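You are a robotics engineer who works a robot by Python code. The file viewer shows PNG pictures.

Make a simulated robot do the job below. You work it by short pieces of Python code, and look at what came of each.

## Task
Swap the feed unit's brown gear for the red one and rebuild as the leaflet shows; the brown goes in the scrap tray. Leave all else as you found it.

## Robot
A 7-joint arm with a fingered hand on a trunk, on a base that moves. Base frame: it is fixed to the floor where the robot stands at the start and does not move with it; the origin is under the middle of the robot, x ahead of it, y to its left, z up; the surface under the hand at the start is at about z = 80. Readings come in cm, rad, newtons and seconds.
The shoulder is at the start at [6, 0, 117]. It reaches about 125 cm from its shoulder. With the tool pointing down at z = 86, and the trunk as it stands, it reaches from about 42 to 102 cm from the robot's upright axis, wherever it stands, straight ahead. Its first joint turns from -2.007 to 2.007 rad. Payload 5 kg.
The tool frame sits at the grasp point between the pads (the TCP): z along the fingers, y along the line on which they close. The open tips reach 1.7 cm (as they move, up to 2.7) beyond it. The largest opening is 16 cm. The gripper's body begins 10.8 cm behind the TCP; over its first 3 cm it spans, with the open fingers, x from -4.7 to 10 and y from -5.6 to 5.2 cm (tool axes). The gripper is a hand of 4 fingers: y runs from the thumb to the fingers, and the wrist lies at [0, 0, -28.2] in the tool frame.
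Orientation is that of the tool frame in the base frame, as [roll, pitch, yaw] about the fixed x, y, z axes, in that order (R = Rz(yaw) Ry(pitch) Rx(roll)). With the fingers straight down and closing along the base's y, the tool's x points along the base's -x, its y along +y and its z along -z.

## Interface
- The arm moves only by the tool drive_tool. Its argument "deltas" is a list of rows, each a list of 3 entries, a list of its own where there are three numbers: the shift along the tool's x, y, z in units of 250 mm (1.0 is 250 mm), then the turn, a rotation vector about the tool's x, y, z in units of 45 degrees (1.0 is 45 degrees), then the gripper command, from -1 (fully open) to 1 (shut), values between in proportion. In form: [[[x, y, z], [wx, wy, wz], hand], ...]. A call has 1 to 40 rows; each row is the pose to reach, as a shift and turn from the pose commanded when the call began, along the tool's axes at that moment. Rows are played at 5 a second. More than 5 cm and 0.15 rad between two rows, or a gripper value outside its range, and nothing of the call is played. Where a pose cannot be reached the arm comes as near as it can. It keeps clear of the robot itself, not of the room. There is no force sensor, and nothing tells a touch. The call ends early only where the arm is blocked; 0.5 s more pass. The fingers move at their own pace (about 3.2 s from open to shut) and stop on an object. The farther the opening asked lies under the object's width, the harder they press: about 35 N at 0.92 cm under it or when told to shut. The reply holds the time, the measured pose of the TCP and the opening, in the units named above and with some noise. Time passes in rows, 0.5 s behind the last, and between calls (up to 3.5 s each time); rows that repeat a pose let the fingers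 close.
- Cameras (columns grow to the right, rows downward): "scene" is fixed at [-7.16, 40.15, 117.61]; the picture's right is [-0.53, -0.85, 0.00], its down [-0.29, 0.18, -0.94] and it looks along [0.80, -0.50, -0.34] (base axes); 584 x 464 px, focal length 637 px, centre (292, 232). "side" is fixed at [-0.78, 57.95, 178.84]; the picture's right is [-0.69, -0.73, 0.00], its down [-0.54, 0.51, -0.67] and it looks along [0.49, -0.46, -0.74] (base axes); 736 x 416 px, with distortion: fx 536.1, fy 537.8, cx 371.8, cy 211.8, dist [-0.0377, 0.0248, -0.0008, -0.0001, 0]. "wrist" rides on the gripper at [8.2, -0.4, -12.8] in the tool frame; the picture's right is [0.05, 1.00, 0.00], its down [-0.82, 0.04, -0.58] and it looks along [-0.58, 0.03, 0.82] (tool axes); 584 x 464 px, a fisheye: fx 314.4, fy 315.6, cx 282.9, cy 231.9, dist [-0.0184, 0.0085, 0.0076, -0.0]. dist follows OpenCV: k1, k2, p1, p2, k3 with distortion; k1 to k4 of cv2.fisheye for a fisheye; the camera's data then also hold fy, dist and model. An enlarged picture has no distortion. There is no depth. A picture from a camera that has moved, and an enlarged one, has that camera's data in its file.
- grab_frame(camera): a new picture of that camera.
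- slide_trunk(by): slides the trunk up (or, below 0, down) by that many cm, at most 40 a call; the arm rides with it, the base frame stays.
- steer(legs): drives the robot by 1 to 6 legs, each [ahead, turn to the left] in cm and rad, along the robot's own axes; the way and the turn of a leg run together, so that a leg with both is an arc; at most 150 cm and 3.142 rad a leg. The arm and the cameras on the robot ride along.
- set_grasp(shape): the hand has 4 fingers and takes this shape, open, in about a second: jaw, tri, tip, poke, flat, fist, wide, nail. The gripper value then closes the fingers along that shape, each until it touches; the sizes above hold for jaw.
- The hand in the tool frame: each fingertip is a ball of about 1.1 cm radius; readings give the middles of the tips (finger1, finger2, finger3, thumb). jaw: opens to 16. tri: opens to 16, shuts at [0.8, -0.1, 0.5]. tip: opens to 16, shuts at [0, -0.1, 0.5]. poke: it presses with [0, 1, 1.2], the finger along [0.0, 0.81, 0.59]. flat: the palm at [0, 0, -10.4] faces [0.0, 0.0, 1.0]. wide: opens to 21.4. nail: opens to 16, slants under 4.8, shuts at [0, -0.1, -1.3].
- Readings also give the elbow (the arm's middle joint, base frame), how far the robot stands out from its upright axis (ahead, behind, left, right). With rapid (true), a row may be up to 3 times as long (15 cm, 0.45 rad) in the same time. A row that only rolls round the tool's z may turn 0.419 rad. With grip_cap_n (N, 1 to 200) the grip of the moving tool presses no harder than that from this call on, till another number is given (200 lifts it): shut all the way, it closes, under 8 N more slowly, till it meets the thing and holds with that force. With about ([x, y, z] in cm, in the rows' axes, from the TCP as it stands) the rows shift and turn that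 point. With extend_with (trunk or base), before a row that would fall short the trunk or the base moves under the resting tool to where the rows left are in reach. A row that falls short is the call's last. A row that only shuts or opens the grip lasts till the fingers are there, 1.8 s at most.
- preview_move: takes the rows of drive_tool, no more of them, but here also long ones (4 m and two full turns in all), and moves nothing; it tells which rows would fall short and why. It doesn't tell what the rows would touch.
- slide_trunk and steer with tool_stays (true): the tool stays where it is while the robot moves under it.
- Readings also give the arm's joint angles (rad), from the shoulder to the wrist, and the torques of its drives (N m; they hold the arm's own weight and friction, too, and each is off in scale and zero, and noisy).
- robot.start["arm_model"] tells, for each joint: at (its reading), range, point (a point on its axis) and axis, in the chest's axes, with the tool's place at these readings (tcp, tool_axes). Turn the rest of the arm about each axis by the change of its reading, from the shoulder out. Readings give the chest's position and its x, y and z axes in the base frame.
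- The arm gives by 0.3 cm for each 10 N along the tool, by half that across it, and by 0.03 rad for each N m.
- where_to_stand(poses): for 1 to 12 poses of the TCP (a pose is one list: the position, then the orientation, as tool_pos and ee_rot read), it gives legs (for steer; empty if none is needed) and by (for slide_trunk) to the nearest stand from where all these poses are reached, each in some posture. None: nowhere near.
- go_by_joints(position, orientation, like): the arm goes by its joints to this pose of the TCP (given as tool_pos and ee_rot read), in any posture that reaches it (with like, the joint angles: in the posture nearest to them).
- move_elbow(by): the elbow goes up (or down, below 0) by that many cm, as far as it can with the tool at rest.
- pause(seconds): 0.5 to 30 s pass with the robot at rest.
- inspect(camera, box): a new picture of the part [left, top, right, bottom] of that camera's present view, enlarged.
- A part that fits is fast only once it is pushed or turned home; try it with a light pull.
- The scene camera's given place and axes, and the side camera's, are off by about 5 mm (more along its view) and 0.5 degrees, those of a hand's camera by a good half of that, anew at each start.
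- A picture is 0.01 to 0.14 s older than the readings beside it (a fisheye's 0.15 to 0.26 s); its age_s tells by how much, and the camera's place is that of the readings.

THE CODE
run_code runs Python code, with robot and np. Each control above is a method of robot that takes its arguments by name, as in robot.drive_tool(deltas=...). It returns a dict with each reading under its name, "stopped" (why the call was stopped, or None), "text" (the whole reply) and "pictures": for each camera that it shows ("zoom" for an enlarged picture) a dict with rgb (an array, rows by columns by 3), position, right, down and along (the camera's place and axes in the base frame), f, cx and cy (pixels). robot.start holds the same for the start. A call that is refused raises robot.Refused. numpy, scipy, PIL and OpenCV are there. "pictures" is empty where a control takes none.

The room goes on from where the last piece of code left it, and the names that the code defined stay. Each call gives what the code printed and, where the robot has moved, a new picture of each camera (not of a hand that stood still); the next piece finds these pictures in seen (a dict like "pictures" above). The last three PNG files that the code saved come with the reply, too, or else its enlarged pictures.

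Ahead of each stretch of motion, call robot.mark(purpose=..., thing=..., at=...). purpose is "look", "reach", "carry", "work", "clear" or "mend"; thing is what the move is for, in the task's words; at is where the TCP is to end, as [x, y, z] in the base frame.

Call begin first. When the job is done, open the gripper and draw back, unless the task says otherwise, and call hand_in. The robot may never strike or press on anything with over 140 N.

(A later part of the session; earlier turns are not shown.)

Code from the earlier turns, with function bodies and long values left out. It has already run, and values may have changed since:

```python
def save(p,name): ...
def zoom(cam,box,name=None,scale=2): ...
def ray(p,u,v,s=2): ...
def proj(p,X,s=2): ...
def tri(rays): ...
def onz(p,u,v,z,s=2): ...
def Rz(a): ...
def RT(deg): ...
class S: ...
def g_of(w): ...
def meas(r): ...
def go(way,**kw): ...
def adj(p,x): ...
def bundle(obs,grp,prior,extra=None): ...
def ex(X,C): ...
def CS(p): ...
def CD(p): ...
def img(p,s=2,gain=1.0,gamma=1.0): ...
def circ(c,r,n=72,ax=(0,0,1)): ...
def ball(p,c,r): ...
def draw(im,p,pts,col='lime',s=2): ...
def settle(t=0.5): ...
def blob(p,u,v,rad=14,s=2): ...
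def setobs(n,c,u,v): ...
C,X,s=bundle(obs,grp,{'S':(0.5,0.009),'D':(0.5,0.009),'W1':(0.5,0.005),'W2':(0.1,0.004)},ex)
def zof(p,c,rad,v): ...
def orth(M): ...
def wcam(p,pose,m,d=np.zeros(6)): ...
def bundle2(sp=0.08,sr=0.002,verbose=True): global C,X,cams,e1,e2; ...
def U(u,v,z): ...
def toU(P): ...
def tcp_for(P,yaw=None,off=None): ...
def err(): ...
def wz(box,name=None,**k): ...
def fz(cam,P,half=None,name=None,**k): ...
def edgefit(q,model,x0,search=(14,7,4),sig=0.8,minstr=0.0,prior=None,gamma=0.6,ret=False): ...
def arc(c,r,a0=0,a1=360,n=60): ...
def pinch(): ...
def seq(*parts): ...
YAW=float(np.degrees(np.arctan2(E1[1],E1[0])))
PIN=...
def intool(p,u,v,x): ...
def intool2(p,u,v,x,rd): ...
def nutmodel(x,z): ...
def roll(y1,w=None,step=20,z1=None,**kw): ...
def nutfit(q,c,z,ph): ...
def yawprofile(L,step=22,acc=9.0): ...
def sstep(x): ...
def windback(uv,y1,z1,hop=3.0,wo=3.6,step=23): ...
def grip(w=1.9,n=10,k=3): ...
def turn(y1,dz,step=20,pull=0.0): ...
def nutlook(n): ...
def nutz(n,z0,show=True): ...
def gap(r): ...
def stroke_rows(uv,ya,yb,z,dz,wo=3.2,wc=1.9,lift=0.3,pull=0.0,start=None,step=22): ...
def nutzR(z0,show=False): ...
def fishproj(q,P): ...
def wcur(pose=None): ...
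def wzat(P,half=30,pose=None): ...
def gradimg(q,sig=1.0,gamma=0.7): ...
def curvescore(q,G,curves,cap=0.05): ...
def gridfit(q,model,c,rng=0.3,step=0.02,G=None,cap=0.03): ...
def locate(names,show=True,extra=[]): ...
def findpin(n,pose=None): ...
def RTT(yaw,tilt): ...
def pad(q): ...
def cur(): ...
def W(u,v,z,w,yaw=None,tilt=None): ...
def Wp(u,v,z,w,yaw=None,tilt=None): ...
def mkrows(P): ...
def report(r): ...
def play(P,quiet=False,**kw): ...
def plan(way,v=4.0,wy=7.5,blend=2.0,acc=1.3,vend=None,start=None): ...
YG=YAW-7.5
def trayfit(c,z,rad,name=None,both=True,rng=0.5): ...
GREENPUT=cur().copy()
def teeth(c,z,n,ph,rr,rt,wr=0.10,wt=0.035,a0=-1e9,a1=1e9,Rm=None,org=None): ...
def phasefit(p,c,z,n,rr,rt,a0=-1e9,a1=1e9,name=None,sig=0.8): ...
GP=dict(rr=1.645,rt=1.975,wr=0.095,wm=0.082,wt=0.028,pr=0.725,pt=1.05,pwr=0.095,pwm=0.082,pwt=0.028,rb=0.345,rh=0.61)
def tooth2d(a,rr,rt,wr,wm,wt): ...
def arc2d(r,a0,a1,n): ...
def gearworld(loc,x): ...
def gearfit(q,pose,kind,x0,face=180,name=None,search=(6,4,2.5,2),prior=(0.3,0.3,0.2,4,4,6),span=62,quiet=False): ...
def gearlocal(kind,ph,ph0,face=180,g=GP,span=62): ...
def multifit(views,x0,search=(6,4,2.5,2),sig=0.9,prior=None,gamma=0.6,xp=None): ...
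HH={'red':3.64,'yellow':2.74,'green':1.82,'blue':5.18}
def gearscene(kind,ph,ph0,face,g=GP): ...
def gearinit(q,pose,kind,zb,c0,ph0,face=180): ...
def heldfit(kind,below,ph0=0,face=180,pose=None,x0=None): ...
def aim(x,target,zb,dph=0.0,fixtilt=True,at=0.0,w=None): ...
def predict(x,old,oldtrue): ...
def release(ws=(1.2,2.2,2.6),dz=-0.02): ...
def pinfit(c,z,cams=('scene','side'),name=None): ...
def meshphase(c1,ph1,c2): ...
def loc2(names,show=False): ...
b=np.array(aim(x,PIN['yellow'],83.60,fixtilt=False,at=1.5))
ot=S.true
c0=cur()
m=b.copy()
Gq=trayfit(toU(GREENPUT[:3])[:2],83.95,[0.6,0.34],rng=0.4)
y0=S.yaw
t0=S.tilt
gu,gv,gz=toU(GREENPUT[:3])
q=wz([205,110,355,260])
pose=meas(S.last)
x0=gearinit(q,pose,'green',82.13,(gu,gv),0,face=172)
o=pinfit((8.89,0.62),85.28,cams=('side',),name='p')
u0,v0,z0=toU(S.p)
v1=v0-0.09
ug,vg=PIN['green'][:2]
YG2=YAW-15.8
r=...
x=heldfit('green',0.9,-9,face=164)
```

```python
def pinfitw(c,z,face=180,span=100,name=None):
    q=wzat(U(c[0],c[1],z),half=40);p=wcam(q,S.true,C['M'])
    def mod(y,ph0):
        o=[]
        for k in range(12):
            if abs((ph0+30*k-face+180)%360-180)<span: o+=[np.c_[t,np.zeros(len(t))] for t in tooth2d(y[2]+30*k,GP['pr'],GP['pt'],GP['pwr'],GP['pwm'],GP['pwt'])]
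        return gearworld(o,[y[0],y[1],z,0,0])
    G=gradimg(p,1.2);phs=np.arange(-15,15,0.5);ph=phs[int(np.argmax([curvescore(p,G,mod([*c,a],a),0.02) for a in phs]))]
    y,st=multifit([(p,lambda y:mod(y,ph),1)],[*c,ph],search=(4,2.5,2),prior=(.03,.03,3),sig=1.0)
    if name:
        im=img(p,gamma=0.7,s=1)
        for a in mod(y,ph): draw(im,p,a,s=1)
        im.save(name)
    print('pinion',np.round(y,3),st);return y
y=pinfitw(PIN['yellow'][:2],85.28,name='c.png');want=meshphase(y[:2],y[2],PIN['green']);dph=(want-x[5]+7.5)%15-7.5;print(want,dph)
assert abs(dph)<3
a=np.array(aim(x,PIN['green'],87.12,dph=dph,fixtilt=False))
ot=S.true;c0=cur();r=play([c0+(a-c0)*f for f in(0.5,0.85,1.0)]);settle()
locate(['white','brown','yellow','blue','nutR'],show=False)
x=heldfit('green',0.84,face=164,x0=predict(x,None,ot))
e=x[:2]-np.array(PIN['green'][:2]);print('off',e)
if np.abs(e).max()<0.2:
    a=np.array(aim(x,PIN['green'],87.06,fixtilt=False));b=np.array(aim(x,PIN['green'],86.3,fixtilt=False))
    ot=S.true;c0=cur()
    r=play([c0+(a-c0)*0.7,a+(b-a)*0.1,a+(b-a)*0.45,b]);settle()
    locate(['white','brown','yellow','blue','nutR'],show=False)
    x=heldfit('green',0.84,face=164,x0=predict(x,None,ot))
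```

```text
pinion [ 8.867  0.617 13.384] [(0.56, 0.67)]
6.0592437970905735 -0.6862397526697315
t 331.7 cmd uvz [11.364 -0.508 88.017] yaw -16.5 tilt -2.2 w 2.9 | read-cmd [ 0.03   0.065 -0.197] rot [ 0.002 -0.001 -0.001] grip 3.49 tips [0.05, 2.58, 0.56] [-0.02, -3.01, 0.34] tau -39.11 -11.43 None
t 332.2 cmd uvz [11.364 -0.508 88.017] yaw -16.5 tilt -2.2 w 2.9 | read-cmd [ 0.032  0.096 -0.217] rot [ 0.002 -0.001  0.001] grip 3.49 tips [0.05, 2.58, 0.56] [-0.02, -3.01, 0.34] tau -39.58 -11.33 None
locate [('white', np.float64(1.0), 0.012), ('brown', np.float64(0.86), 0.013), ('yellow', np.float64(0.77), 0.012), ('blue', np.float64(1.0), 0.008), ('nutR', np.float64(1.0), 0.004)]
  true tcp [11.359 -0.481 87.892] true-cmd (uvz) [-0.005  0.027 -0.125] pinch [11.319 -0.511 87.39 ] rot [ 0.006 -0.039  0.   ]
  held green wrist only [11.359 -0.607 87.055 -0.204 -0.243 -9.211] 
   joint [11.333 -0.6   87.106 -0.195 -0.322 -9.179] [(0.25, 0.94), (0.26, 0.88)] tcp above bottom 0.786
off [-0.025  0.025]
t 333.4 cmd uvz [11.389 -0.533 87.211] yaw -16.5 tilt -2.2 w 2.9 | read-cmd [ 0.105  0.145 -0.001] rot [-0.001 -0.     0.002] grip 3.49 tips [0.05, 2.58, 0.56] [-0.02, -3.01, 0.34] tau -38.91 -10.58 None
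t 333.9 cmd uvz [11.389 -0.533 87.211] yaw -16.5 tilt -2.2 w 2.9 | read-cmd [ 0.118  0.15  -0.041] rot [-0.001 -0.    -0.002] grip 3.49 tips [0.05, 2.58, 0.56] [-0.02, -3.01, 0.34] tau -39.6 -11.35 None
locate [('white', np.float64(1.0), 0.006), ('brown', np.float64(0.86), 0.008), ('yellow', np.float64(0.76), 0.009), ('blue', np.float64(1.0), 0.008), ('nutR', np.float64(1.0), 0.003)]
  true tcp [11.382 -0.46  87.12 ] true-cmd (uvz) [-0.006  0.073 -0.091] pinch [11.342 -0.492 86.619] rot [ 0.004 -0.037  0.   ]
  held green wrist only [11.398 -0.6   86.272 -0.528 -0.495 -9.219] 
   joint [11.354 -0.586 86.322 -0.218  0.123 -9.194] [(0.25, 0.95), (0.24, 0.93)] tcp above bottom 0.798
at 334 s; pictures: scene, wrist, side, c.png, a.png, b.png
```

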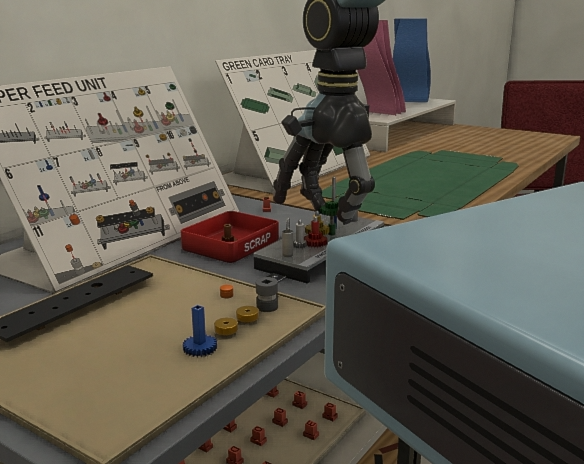

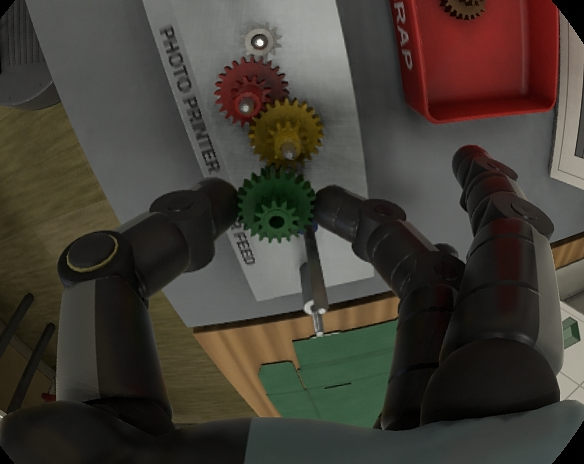

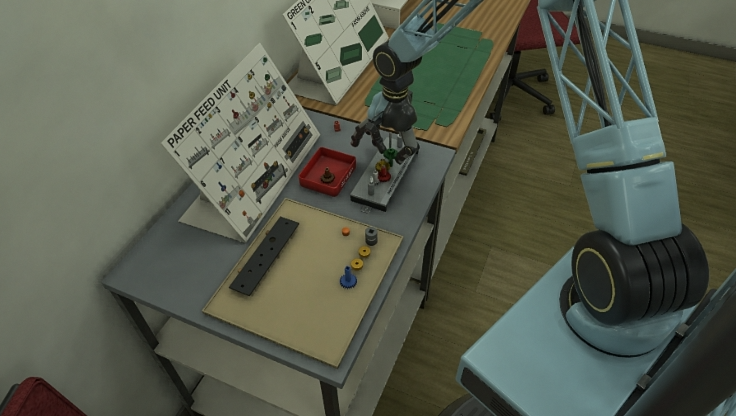

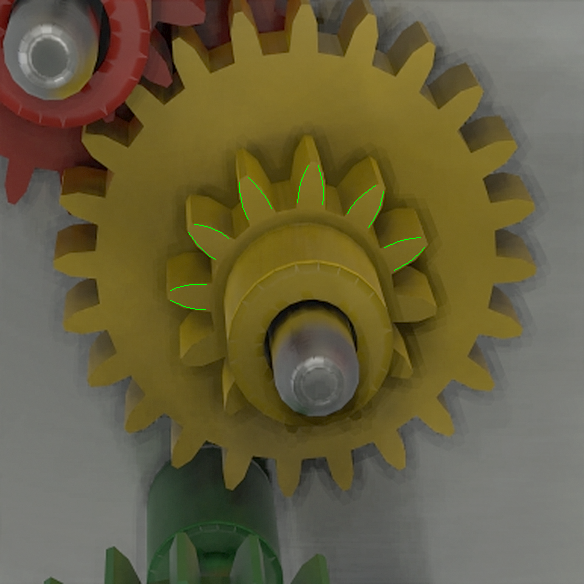

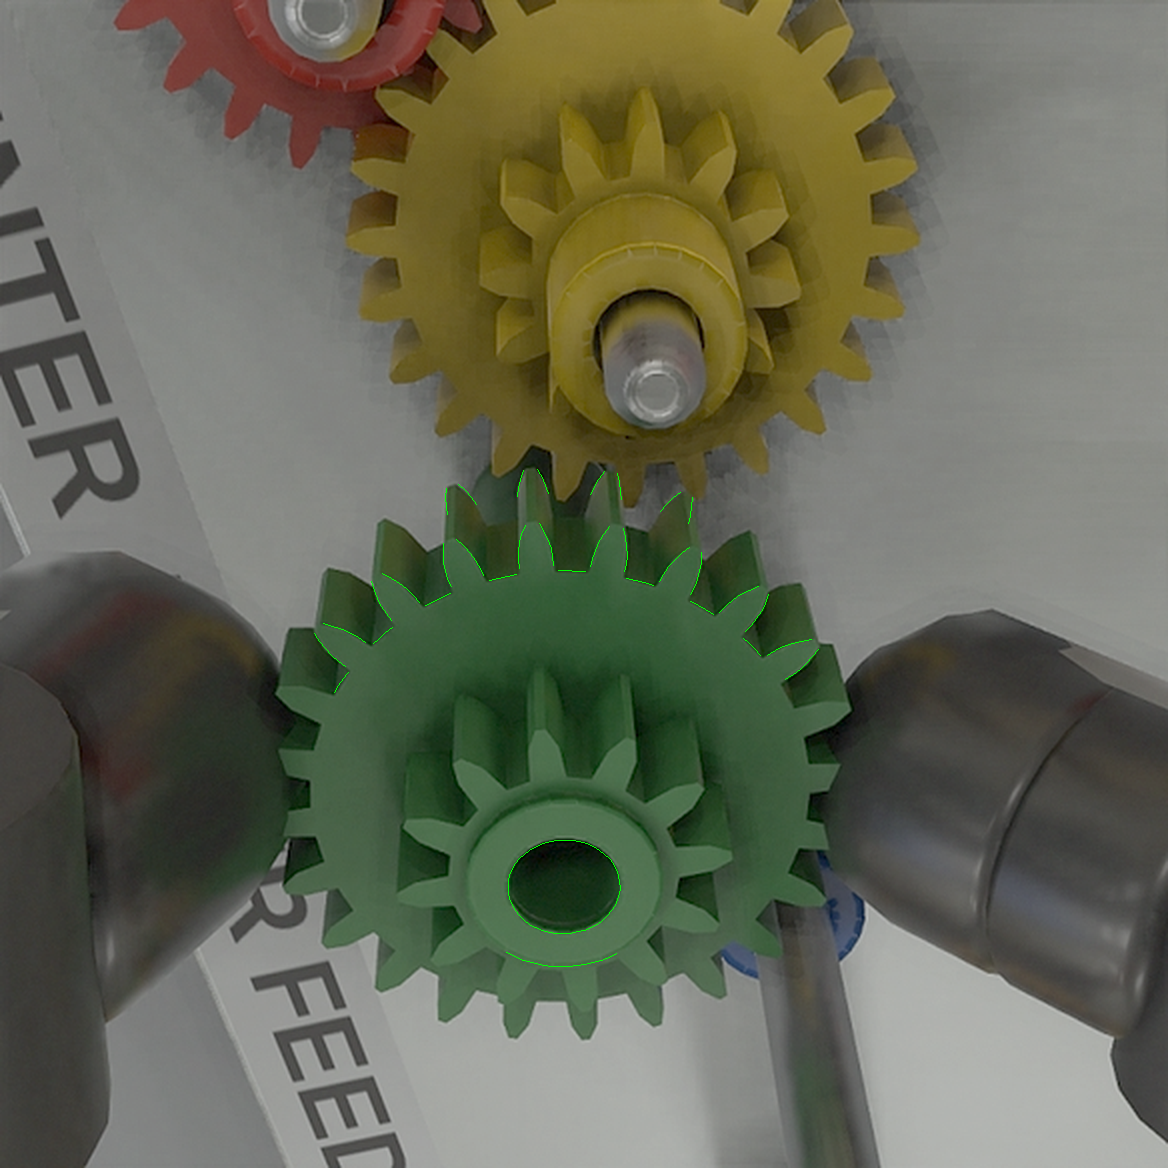

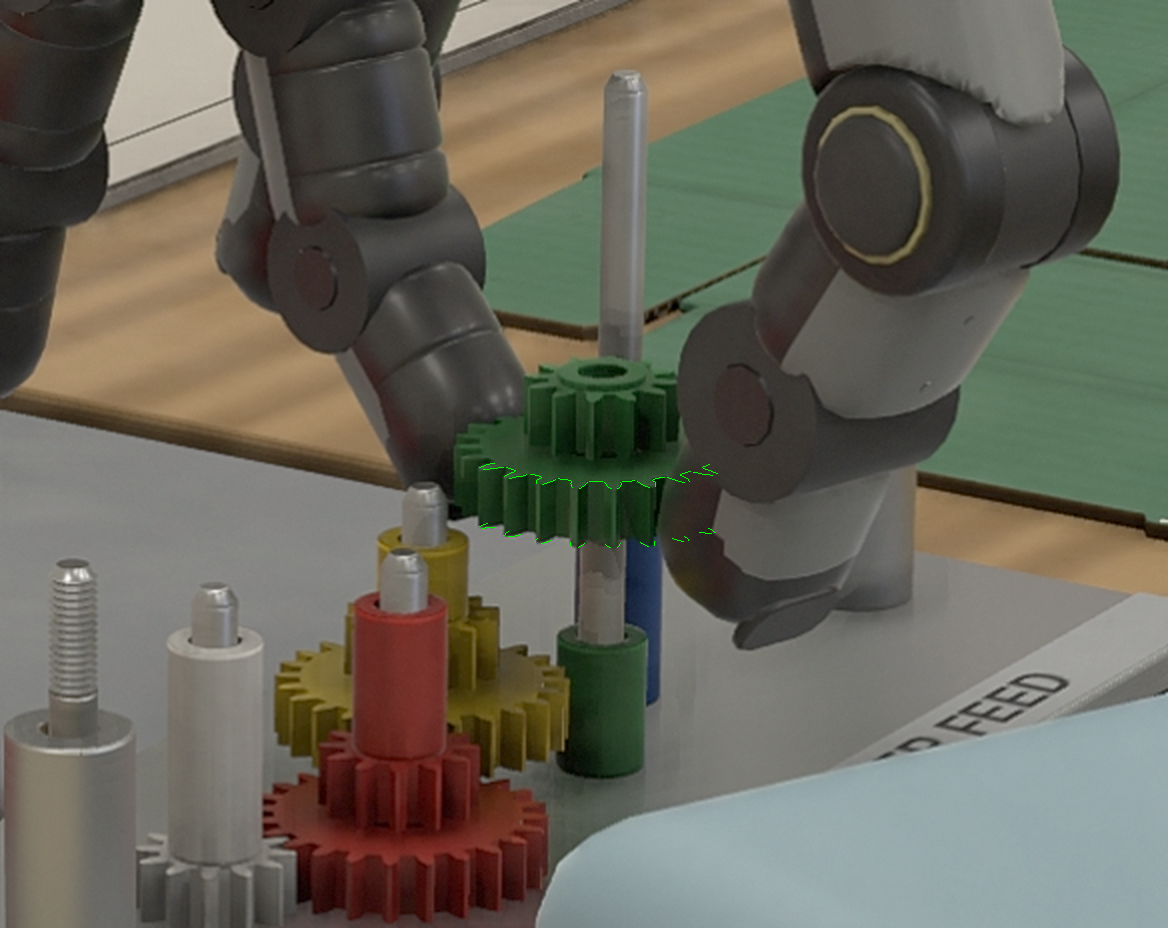

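```python
b=np.array(aim(x,PIN['green'],84.51,fixtilt=False,at=0.8));ot=S.true;c0=cur()
m=b.copy();m[2]=c0[2]-0.5
r=go([m,b],v=0.6,acc=0.25,blend=0.1,vend=0.08);settle()
locate(['white','brown','yellow','green','blue','nutR'],show=False)
x=heldfit('green',0.8,face=164,x0=predict(x,None,ot))
Bq=trayfit((-25.2,-5.4),81.7,[1.6],rng=0.3)
```

```text
t 335.5 cmd uvz [11.392 -0.575 85.399] yaw -16.5 tilt -2.2 w 2.9 | read-cmd [ 0.114  0.062 -0.079] rot [-0.001 -0.    -0.002] grip 3.5 tips [0.05, 2.58, 0.56] [0.04, -3.08, 0.27] tau -38.25 -9.46 None
t 336.0 cmd uvz [11.392 -0.575 85.399] yaw -16.5 tilt -2.2 w 2.9 | read-cmd [ 0.114  0.062 -0.079] rot [-0.001 -0.    -0.002] grip 3.5 tips [0.05, 2.58, 0.56] [0.04, -3.08, 0.27] tau -38.58 -9.73 None
locate [('white', np.float64(1.0), 0.01), ('brown', np.float64(0.92), 0.015), ('yellow', np.float64(0.8), 0.006), ('green', np.float64(1.0), 0.023), ('blue', np.float64(1.0), 0.014), ('nutR', np.float64(1.0), 0.004)]
  true tcp [11.35  -0.587 85.359] true-cmd (uvz) [-0.042 -0.011 -0.04 ] pinch [11.31  -0.617 84.857] rot [ 0.003 -0.038 -0.   ]
  held green wrist only [11.384 -0.671 84.559 -0.583 -0.744 -9.025] 
   joint [11.343 -0.659 84.587 -0.289  0.212 -8.978] [(0.25, 0.88), (0.26, 0.88)] tcp above bottom 0.771
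  trayfit [(array([-25.341,  -5.427]), np.float64(0.61)), (array([-25.349,  -5.37 ]), np.float64(0.66))] tri [-25.305  -5.362  81.651] 0.02
at 336 s; pictures: scene, wrist, side, a.png, b.png
```

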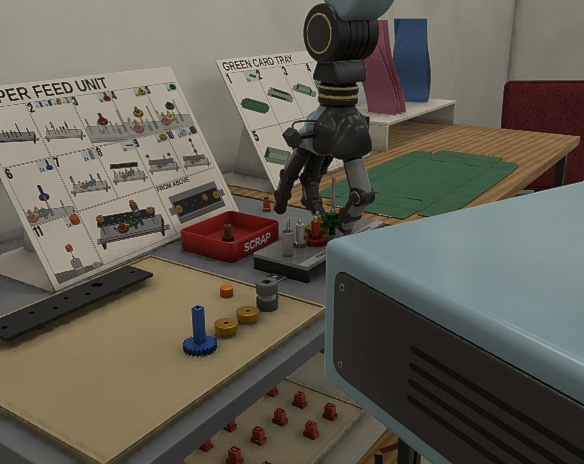

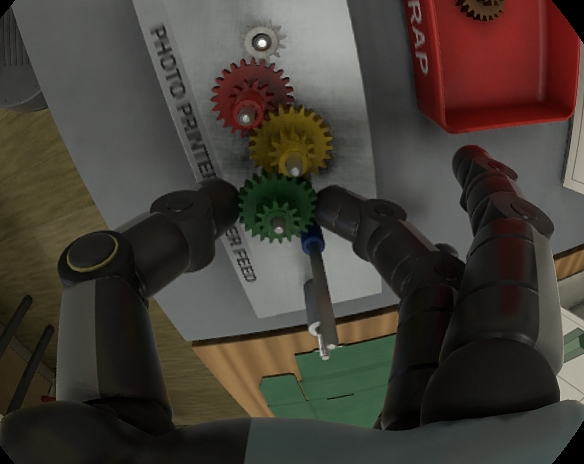

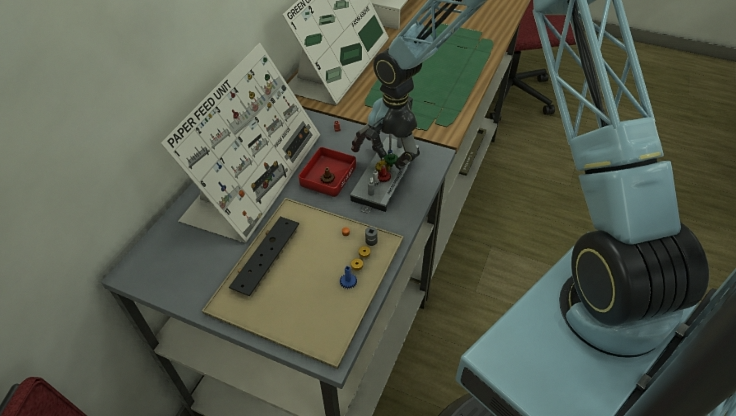

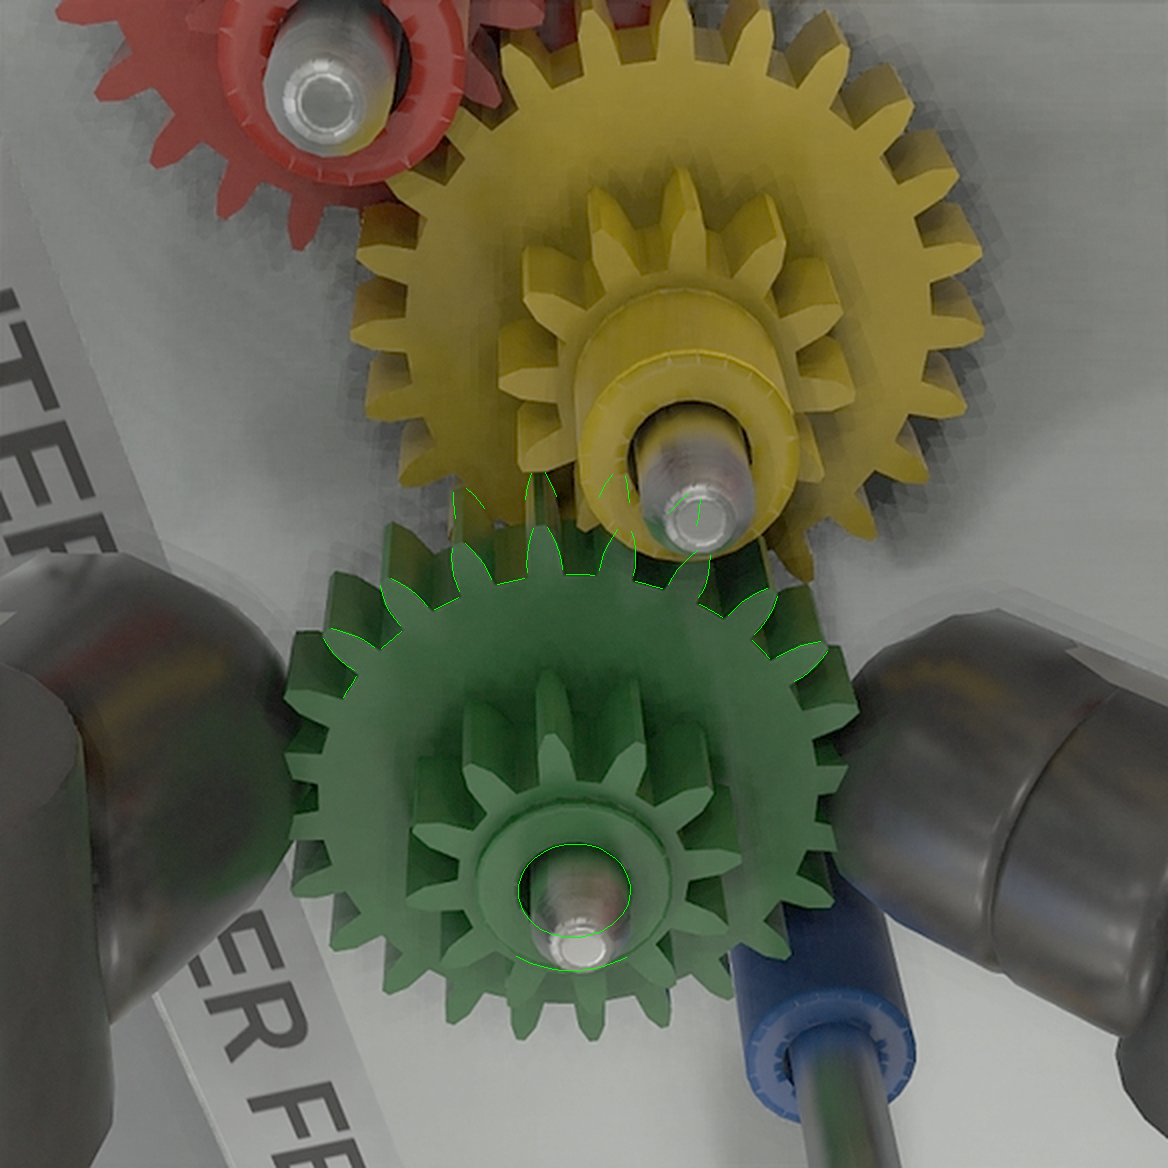

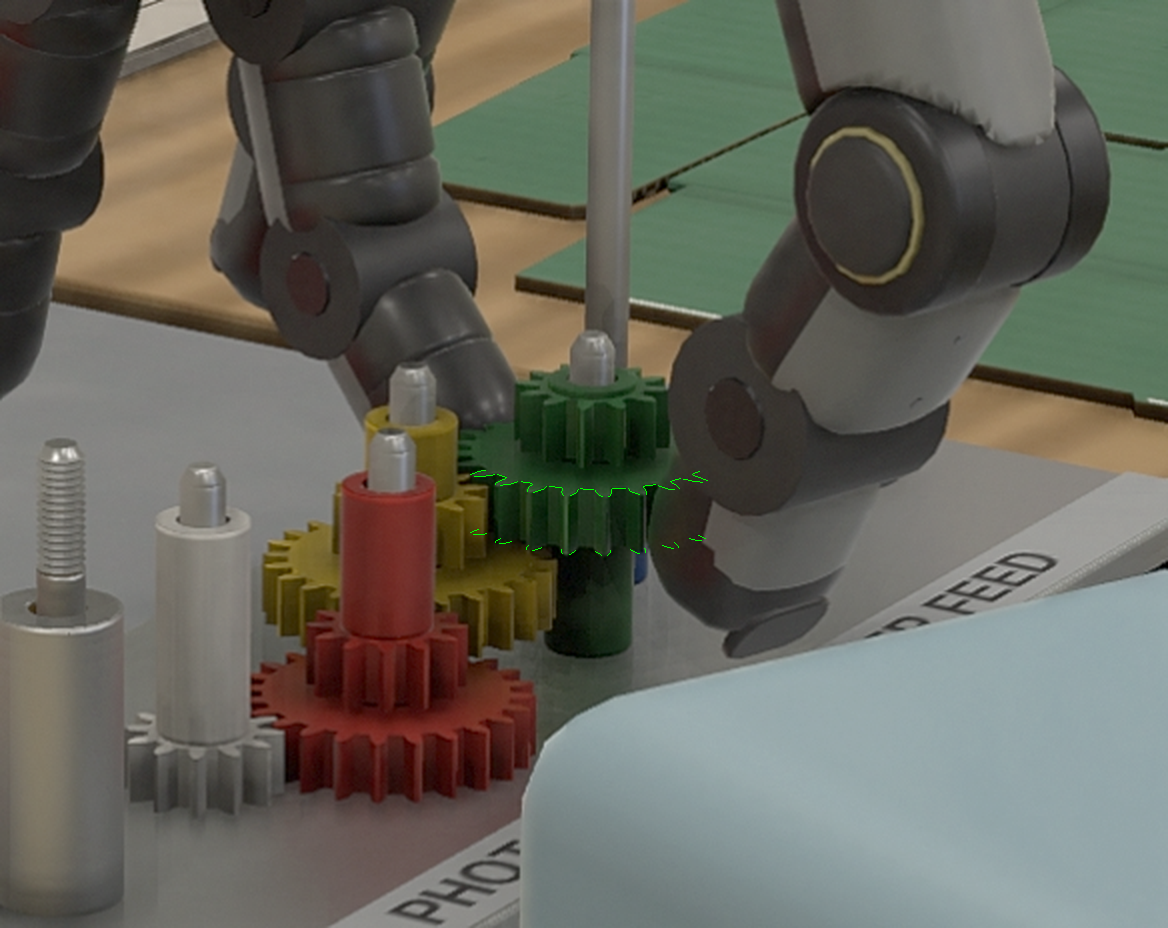

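```python
y=pinfitw(PIN['green'][:2],86.19,span=200,name='c.png');want=meshphase(y[:2],y[2],PIN['blue']);print('blue phase wanted',want)
u0,v0,z0=toU(S.p)
robot.mark(purpose='clear',thing='green gear',at=[float(a) for a in U(u0,v0,91)])
release((2.9,4.0,4.8,5.0),dz=-0.08);y0=S.yaw;t0=S.tilt;TILT=-3.8
robot.mark(purpose='reach',thing='blue gear',at=[float(a) for a in U(Bq[0],Bq[1],83.93)])
r=go([W(u0,v0,92.5,5.0,y0,t0),W(0,-2.5,92.7,4.0,YAW-10),Wp(Bq[0],Bq[1],92.0,2.6),Wp(Bq[0],Bq[1],83.95,2.5)],v=4.0,blend=2.5,acc=1.0,vend=0.5);settle()
_gl=gearlocal
def gearlocal(kind,ph,ph0,face=180,g=GP,span=62):
    out=_gl(kind,ph,ph0,face,g,span)
    if kind!='blue': return out
    out=out[:-5];t=np.radians(ph+g.get('sq',0));Rm=np.array([[np.cos(t),-np.sin(t)],[np.sin(t),np.cos(t)]])
    for h,l in((0.515,0.44),(0.345,0.28)):
        s=np.linspace(-l,l,10)
        for a in (np.c_[s,0*s+h],np.c_[s,0*s-h],np.c_[0*s+h,s],np.c_[0*s-h,s]): out.append(np.c_[a@Rm.T,np.full(10,HH['blue'])])
    return out
q=wz([205,110,355,260]);pose=meas(S.last);c=wcam(q,pose,C['M'])
s,t=gridfit(c,lambda y:gearworld(gearlocal('blue',0,0,span=85),[y[0],y[1],80.88,0,0]),Bq[:2],0.3,0.02)
x=gearfit(q,pose,'blue',[t[0],t[1],80.88,0,0,0],name='a.png',search=(6,4,2.5,2),prior=(.3,.3,.1,.3,.3,3),span=85)
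print('pinch',toU(pinch()))
p=fz('scene',U(10,0,85),name='b.png',gamma=0.7)
```

```text
pinion [11.357 -0.629 -2.843] [(0.7, 0.61)]
blue phase wanted 3.7893587876508263
t 342.0 cmd uvz [-25.275  -5.335  83.95 ] yaw 0.0 tilt -3.8 w 2.5 | read-cmd [0.07  0.028 0.   ] rot [-0.    -0.002  0.   ] grip 2.48 tips [-0.05, 2.33, 0.7] [0.0, -2.65, 0.36] tau -31.57 -8.26 None
t 342.5 cmd uvz [-25.275  -5.335  83.95 ] yaw 0.0 tilt -3.8 w 2.5 | read-cmd [0.065 0.041 0.02 ] rot [-0.002 -0.003  0.   ] grip 2.48 tips [-0.05, 2.33, 0.7] [0.0, -2.65, 0.36] tau -30.63 -6.83 None
  gearfit blue [-25.338  -5.326  80.846   0.227   0.101   2.642] 0.24 0.92
pinch [-25.238  -5.319  83.467]
at 343 s; pictures: scene, wrist, side, c.png, a.png, b.png
```

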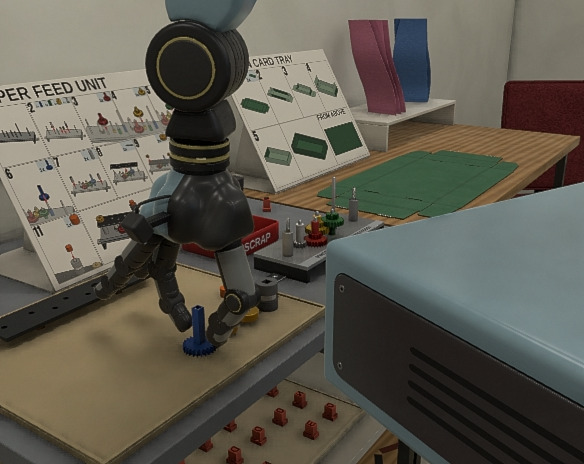

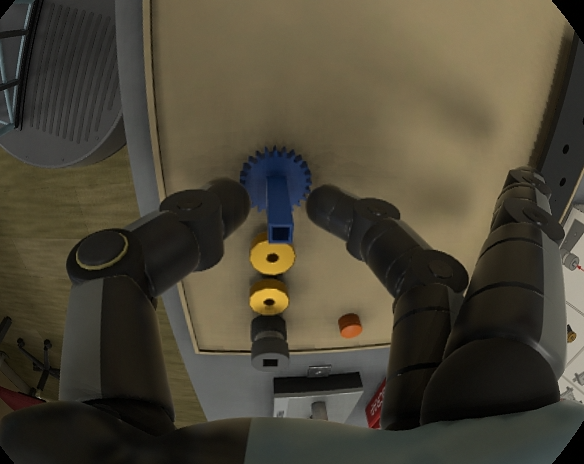

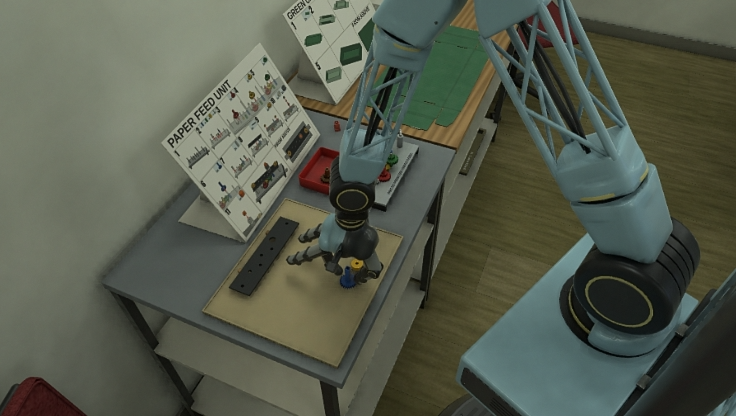

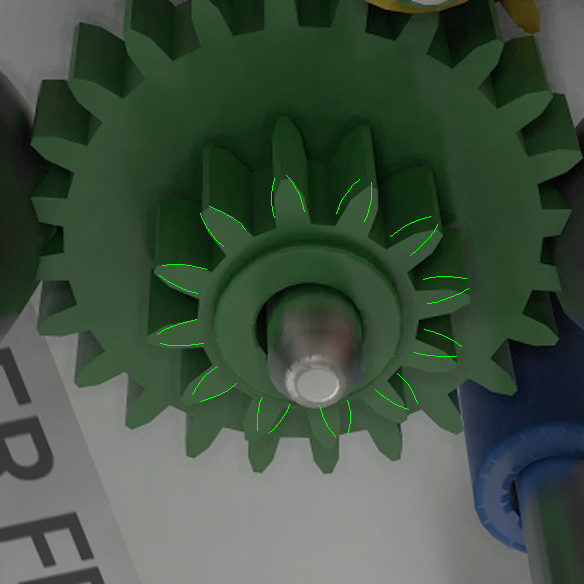

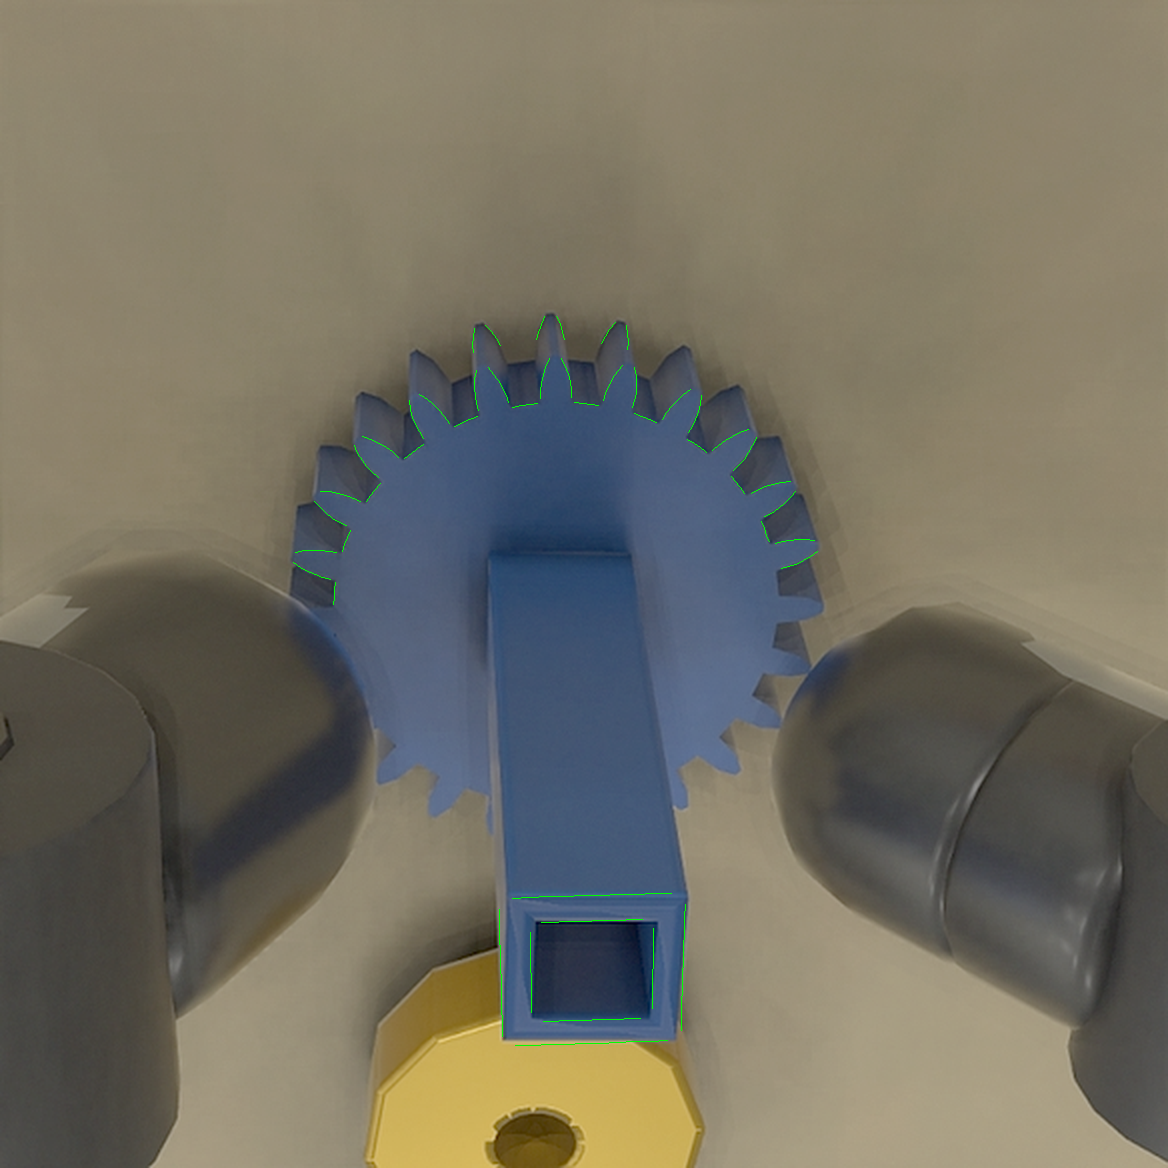

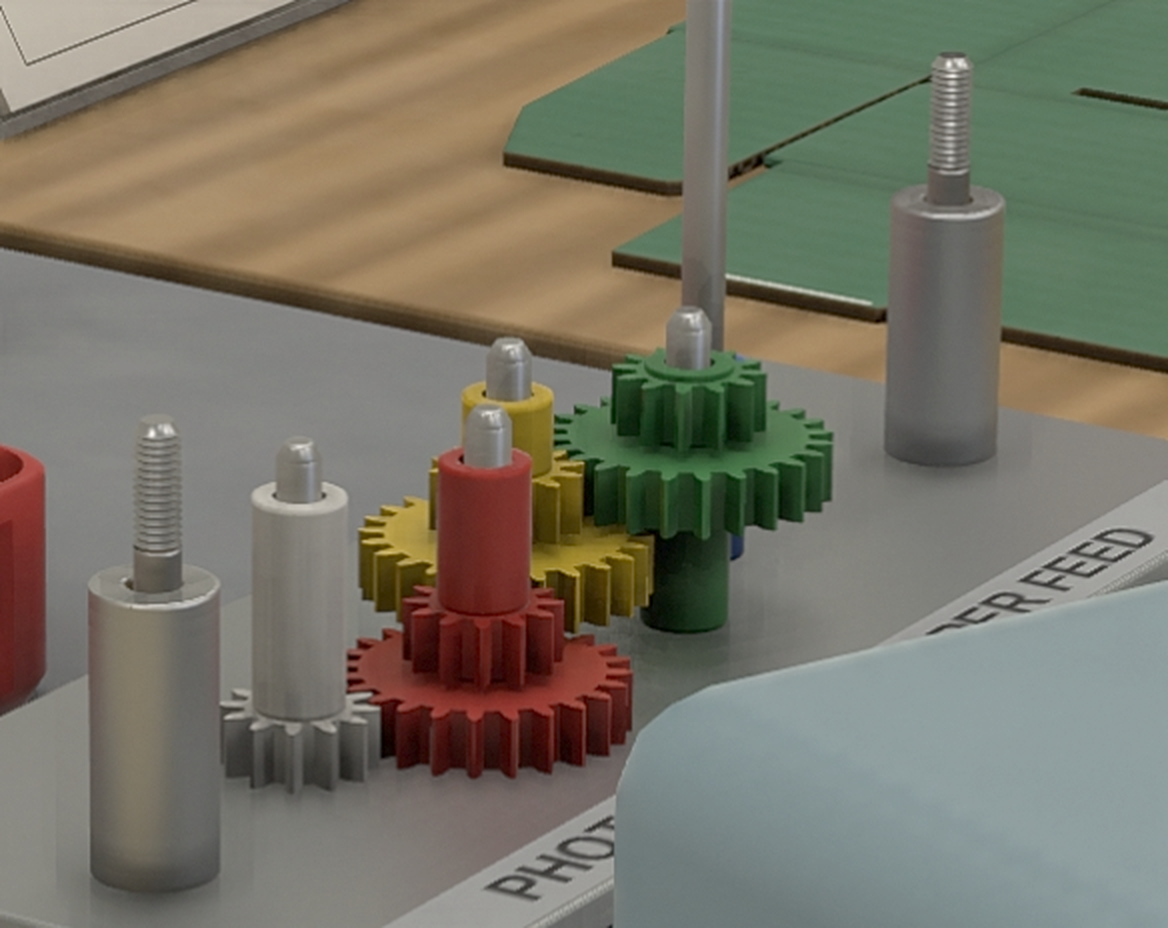

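```python
GP['sq']=-2.3
o=pinfit(PIN['green'][:2],86.19,cams=('scene',),name='p');want=meshphase(PIN['green'],o[0][0][2],PIN['blue']);print('want',want)
u0,v0,z0=toU(S.p);u1=u0-0.07
r=play([W(u1,v0,z0,2.0),W(u1,v0,z0,1.3),W(u1,v0,z0,0.5),W(u1,v0,z0,0.0),W(u1,v0,z0,0.0)],grip_cap_n=12)
print(gap(r));assert 2.5<gap(r)<3.2
uB,vB=PIN['blue'][:2];YB=YAW+((want-2.6+7.5)%15-7.5);print(YB-YAW)
robot.mark(purpose='carry',thing='blue gear',at=[float(a) for a in U(uB,vB,88.4)])
r=go([W(u1,v0,92.5,0),W(0,-1.5,96.5,0,YB),Wp(uB+0.05,vB,97.0,0,YB),Wp(uB+0.05,vB,95.1,0,YB)],v=4.0,blend=2.5,acc=0.9,vend=0.5)
settle();print(gap(r))
locate(['white','brown','yellow','green','nutR'])
q=wz([205,110,355,260]);c=wcam(q,S.true,C['M']);T=toU(S.true[0])
s,t=gridfit(c,lambda y:gearworld(gearlocal('blue',want,want),[y[0],y[1],T[2]-3.1,0,0]),T[:2],0.36,0.02);print(s,t)
x=heldfit('blue',3.1,x0=gearfit(q,S.true,'blue',[t[0],t[1],T[2]-3.1,0,0,want],search=(10,6,4,2.5),prior=(.3,.3,.05,3,3,3)))
```

```text
pinion [(array([11.344, -0.637, -3.975]), [(0.26, 0.93)])]
want 4.267066456028459
t 345.3 cmd uvz [-25.345  -5.335  83.95 ] yaw 0.0 tilt -3.8 w 0.0 | read-cmd [-0.029  0.09   0.11 ] rot [-0.002 -0.003  0.   ] grip 1.05 tips [0.0, 1.21, 0.53] [-0.06, -1.58, 0.25] tau -30.77 -6.47 None
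2.79
1.667066456028465
t 349.5 cmd uvz [13.937  0.65  95.1  ] yaw 1.7 tilt -3.8 w 0.0 | read-cmd [-0.059 -0.03   0.18 ] rot [ 0.005 -0.001 -0.002] grip 1.05 tips [0.0, 1.21, 0.53] [-0.06, -1.58, 0.25] tau -38.6 -12.77 None
t 350.0 cmd uvz [13.937  0.65  95.1  ] yaw 1.7 tilt -3.8 w 0.0 | read-cmd [-0.072 -0.036  0.2  ] rot [ 0.003 -0.002 -0.002] grip 1.05 tips [0.0, 1.21, 0.53] [-0.06, -1.58, 0.25] tau -37.98 -13.1 None
2.79
locate [('brown', np.float64(1.0), 0.025), ('yellow', np.float64(1.0), 0.01), ('green', np.float64(0.87), 0.034), ('nutR', np.float64(0.6), 0.109)]
  true tcp [13.918  0.635 95.403] true-cmd (uvz) [-0.019 -0.015  0.303] pinch [13.888  0.609 94.9  ] rot [ 0.03  -0.063 -0.004]
0.783166904422401 [np.float64(13.978037689956228), np.float64(0.5548942976839787)]
  gearfit blue [13.948  0.562 92.318  0.257  0.594  4.041] 0.25 0.9
  held blue wrist only [13.948  0.563 92.318  0.265  0.597  4.057] 
   joint [13.965  0.567 92.258  0.233  0.876  3.993] [(0.25, 0.92), (0.48, 0.82)] tcp above bottom 3.145
at 350 s; pictures: scene, wrist, side, pins.png, a.png, b.png
```

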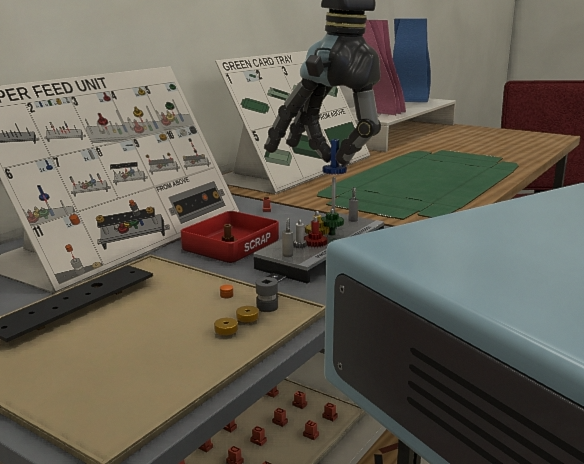

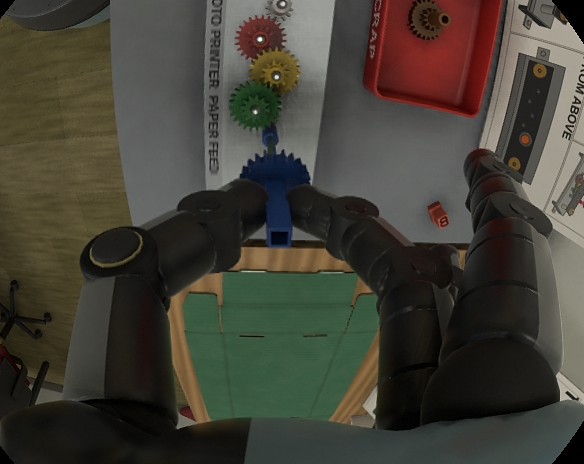

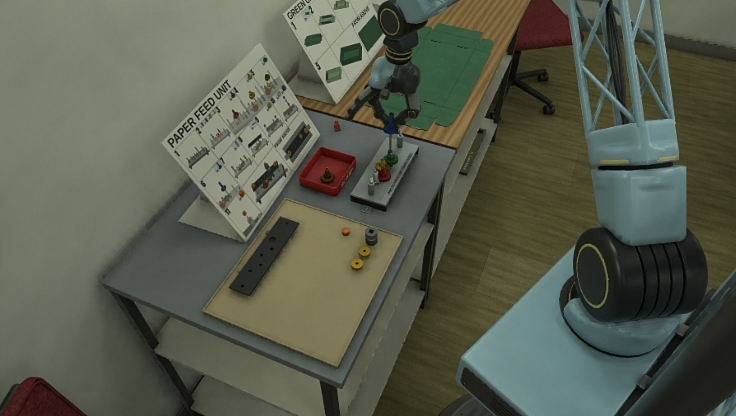

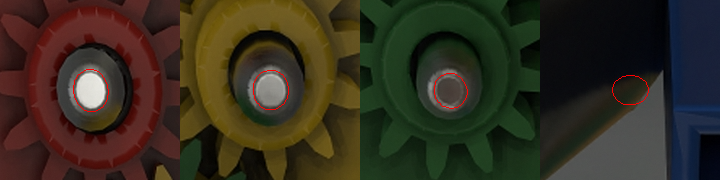

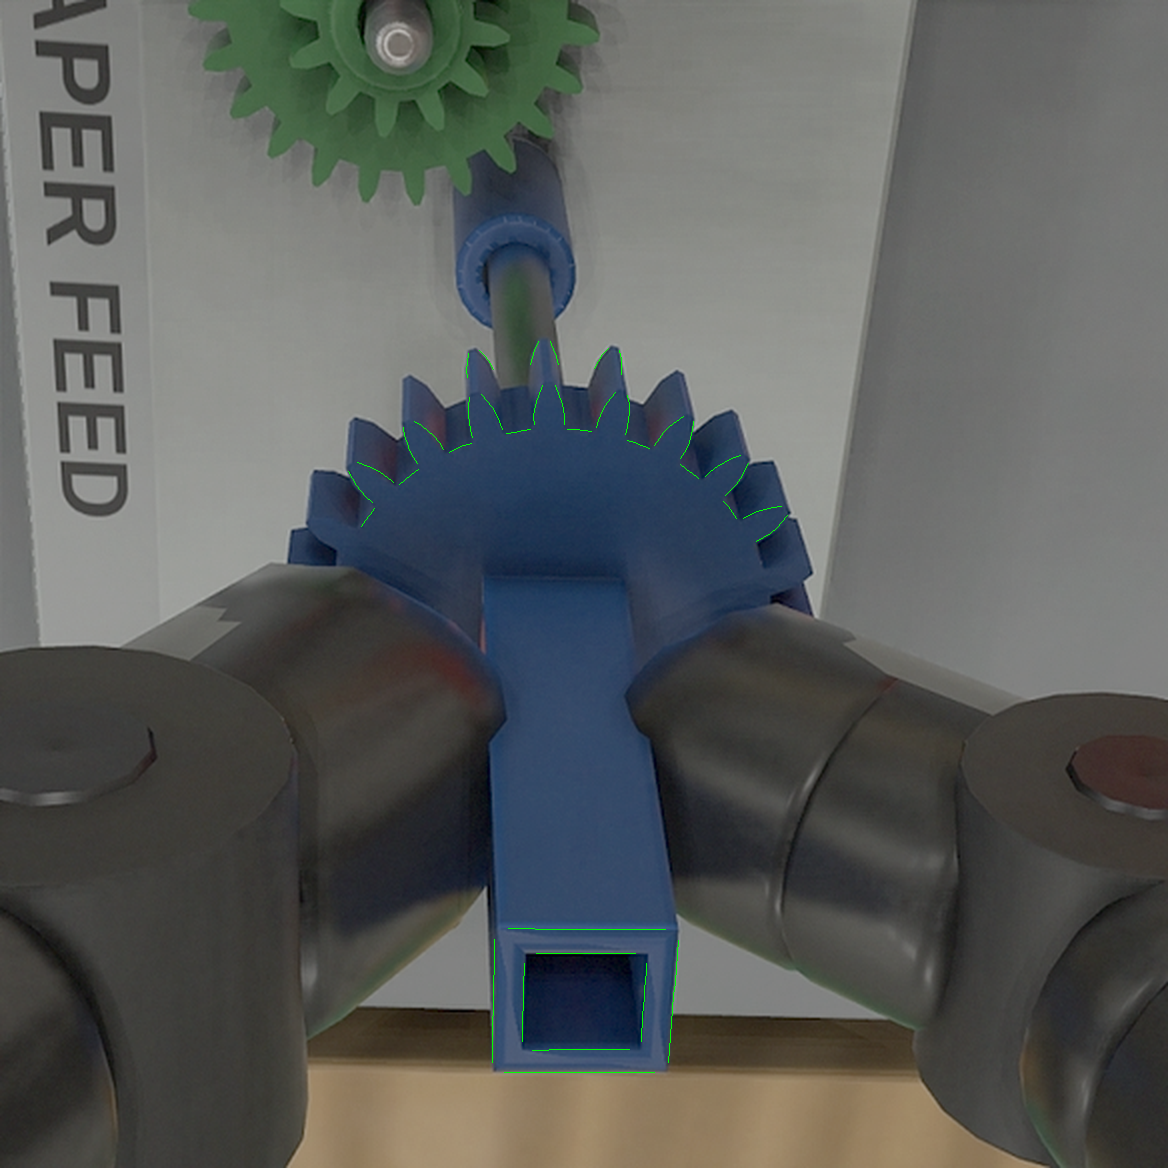

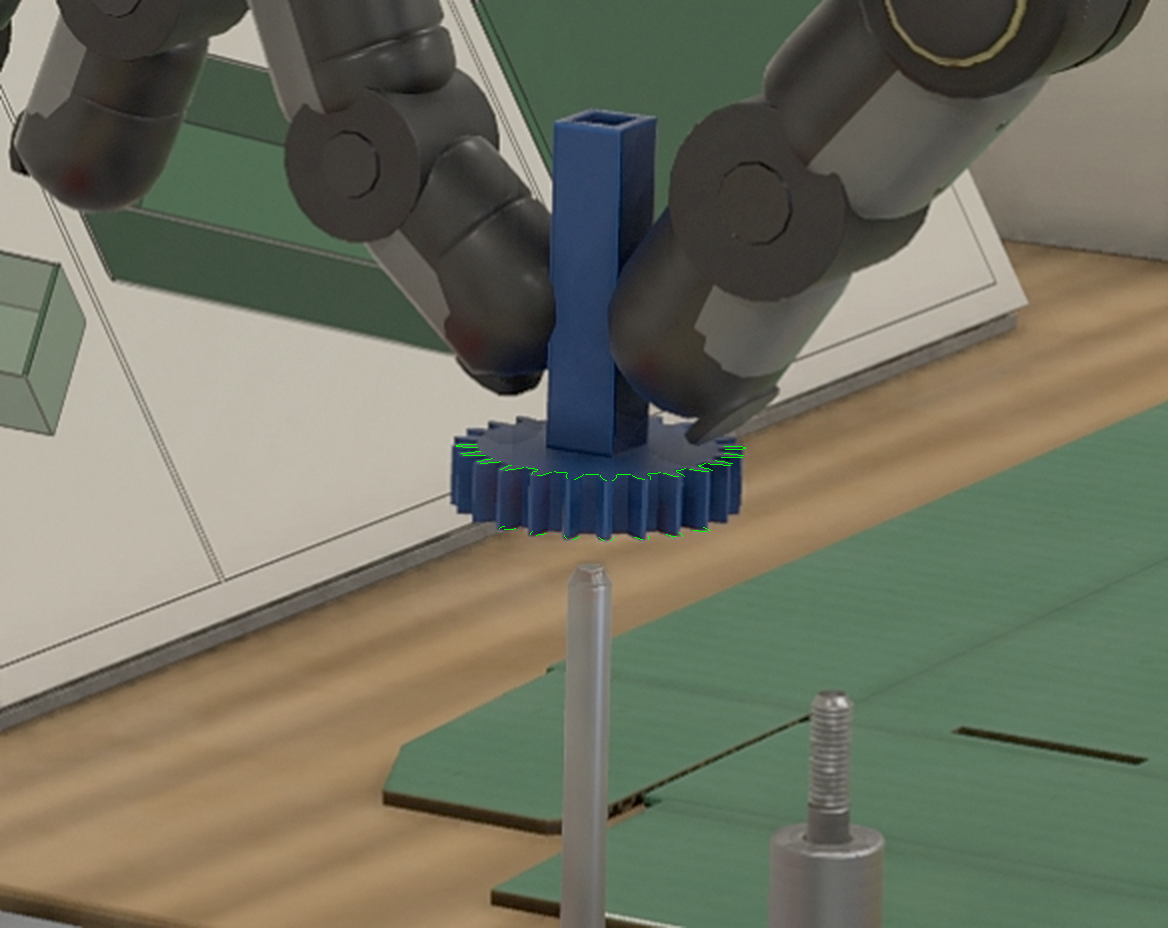

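```python
ot=S.true
locate(['brown','yellow','green'],show=False)
x=heldfit('blue',3.1,x0=predict(x,None,ot))
y=pinfitw(PIN['green'][:2],86.19,span=200,name='c.png');want=meshphase(y[:2],y[2],PIN['blue']);dph=(want-x[5]+7.5)%15-7.5;print('want',want,dph)
assert abs(dph)<2
a=np.array(aim(x,PIN['blue'],91.6,dph=dph if abs(dph)>0.5 else 0,fixtilt=False))
ot=S.true;c0=cur();r=play([c0+(a-c0)*f for f in(0.45,0.85,1.0)]);settle()
locate(['brown','yellow','green'],show=False)
x=heldfit('blue',3.1,x0=predict(x,None,ot))
print('off',x[:2]-np.array(PIN['blue'][:2]))
```

```text
locate [('brown', np.float64(1.0), 0.005), ('yellow', np.float64(1.0), 0.008), ('green', np.float64(0.86), 0.008)]
  true tcp [13.942  0.65  95.209] true-cmd (uvz) [0.005 0.    0.109] pinch [13.912  0.624 94.706] rot [ 0.031 -0.063 -0.003]
  held blue wrist only [13.973  0.575 92.117  0.21   0.68   4.075] 
   joint [13.906  0.568 92.286  0.383  0.196  4.172] [(0.26, 0.89), (0.25, 0.87)] tcp above bottom 2.924
pinion [11.342 -0.663 -5.02 ] [(0.46, 0.92)]
want 5.587986319910499 1.4159332139819654
t 351.0 cmd uvz [13.887  0.705 94.414] yaw 3.1 tilt -3.8 w 0.0 | read-cmd [-0.027 -0.001  0.136] rot [ 0.005 -0.    -0.002] grip 0.96 tips [0.0, 1.21, 0.53] [0.02, -1.59, 0.26] tau -37.14 -12.02 None
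t 351.5 cmd uvz [13.887  0.705 94.414] yaw 3.1 tilt -3.8 w 0.0 | read-cmd [-0.027 -0.001  0.136] rot [ 0.005 -0.    -0.002] grip 0.96 tips [0.0, 1.21, 0.53] [0.02, -1.59, 0.26] tau -38.71 -12.66 None
locate [('brown', np.float64(1.0), 0.003), ('yellow', np.float64(1.0), 0.011), ('green', np.float64(0.83), 0.014)]
  true tcp [13.895  0.754 94.401] true-cmd (uvz) [ 0.008  0.05  -0.013] pinch [13.865  0.727 93.898] rot [ 0.034 -0.06  -0.003]
  held blue wrist only [13.893  0.682 91.363 -0.047  0.602  5.978] 
   joint [13.838  0.664 91.518 -0.54   0.083  5.96 ] [(0.43, 0.82), (0.37, 0.82)] tcp above bottom 2.883
off [-0.02   0.042]
at 351 s; pictures: scene, wrist, side, c.png, a.png, b.png
```

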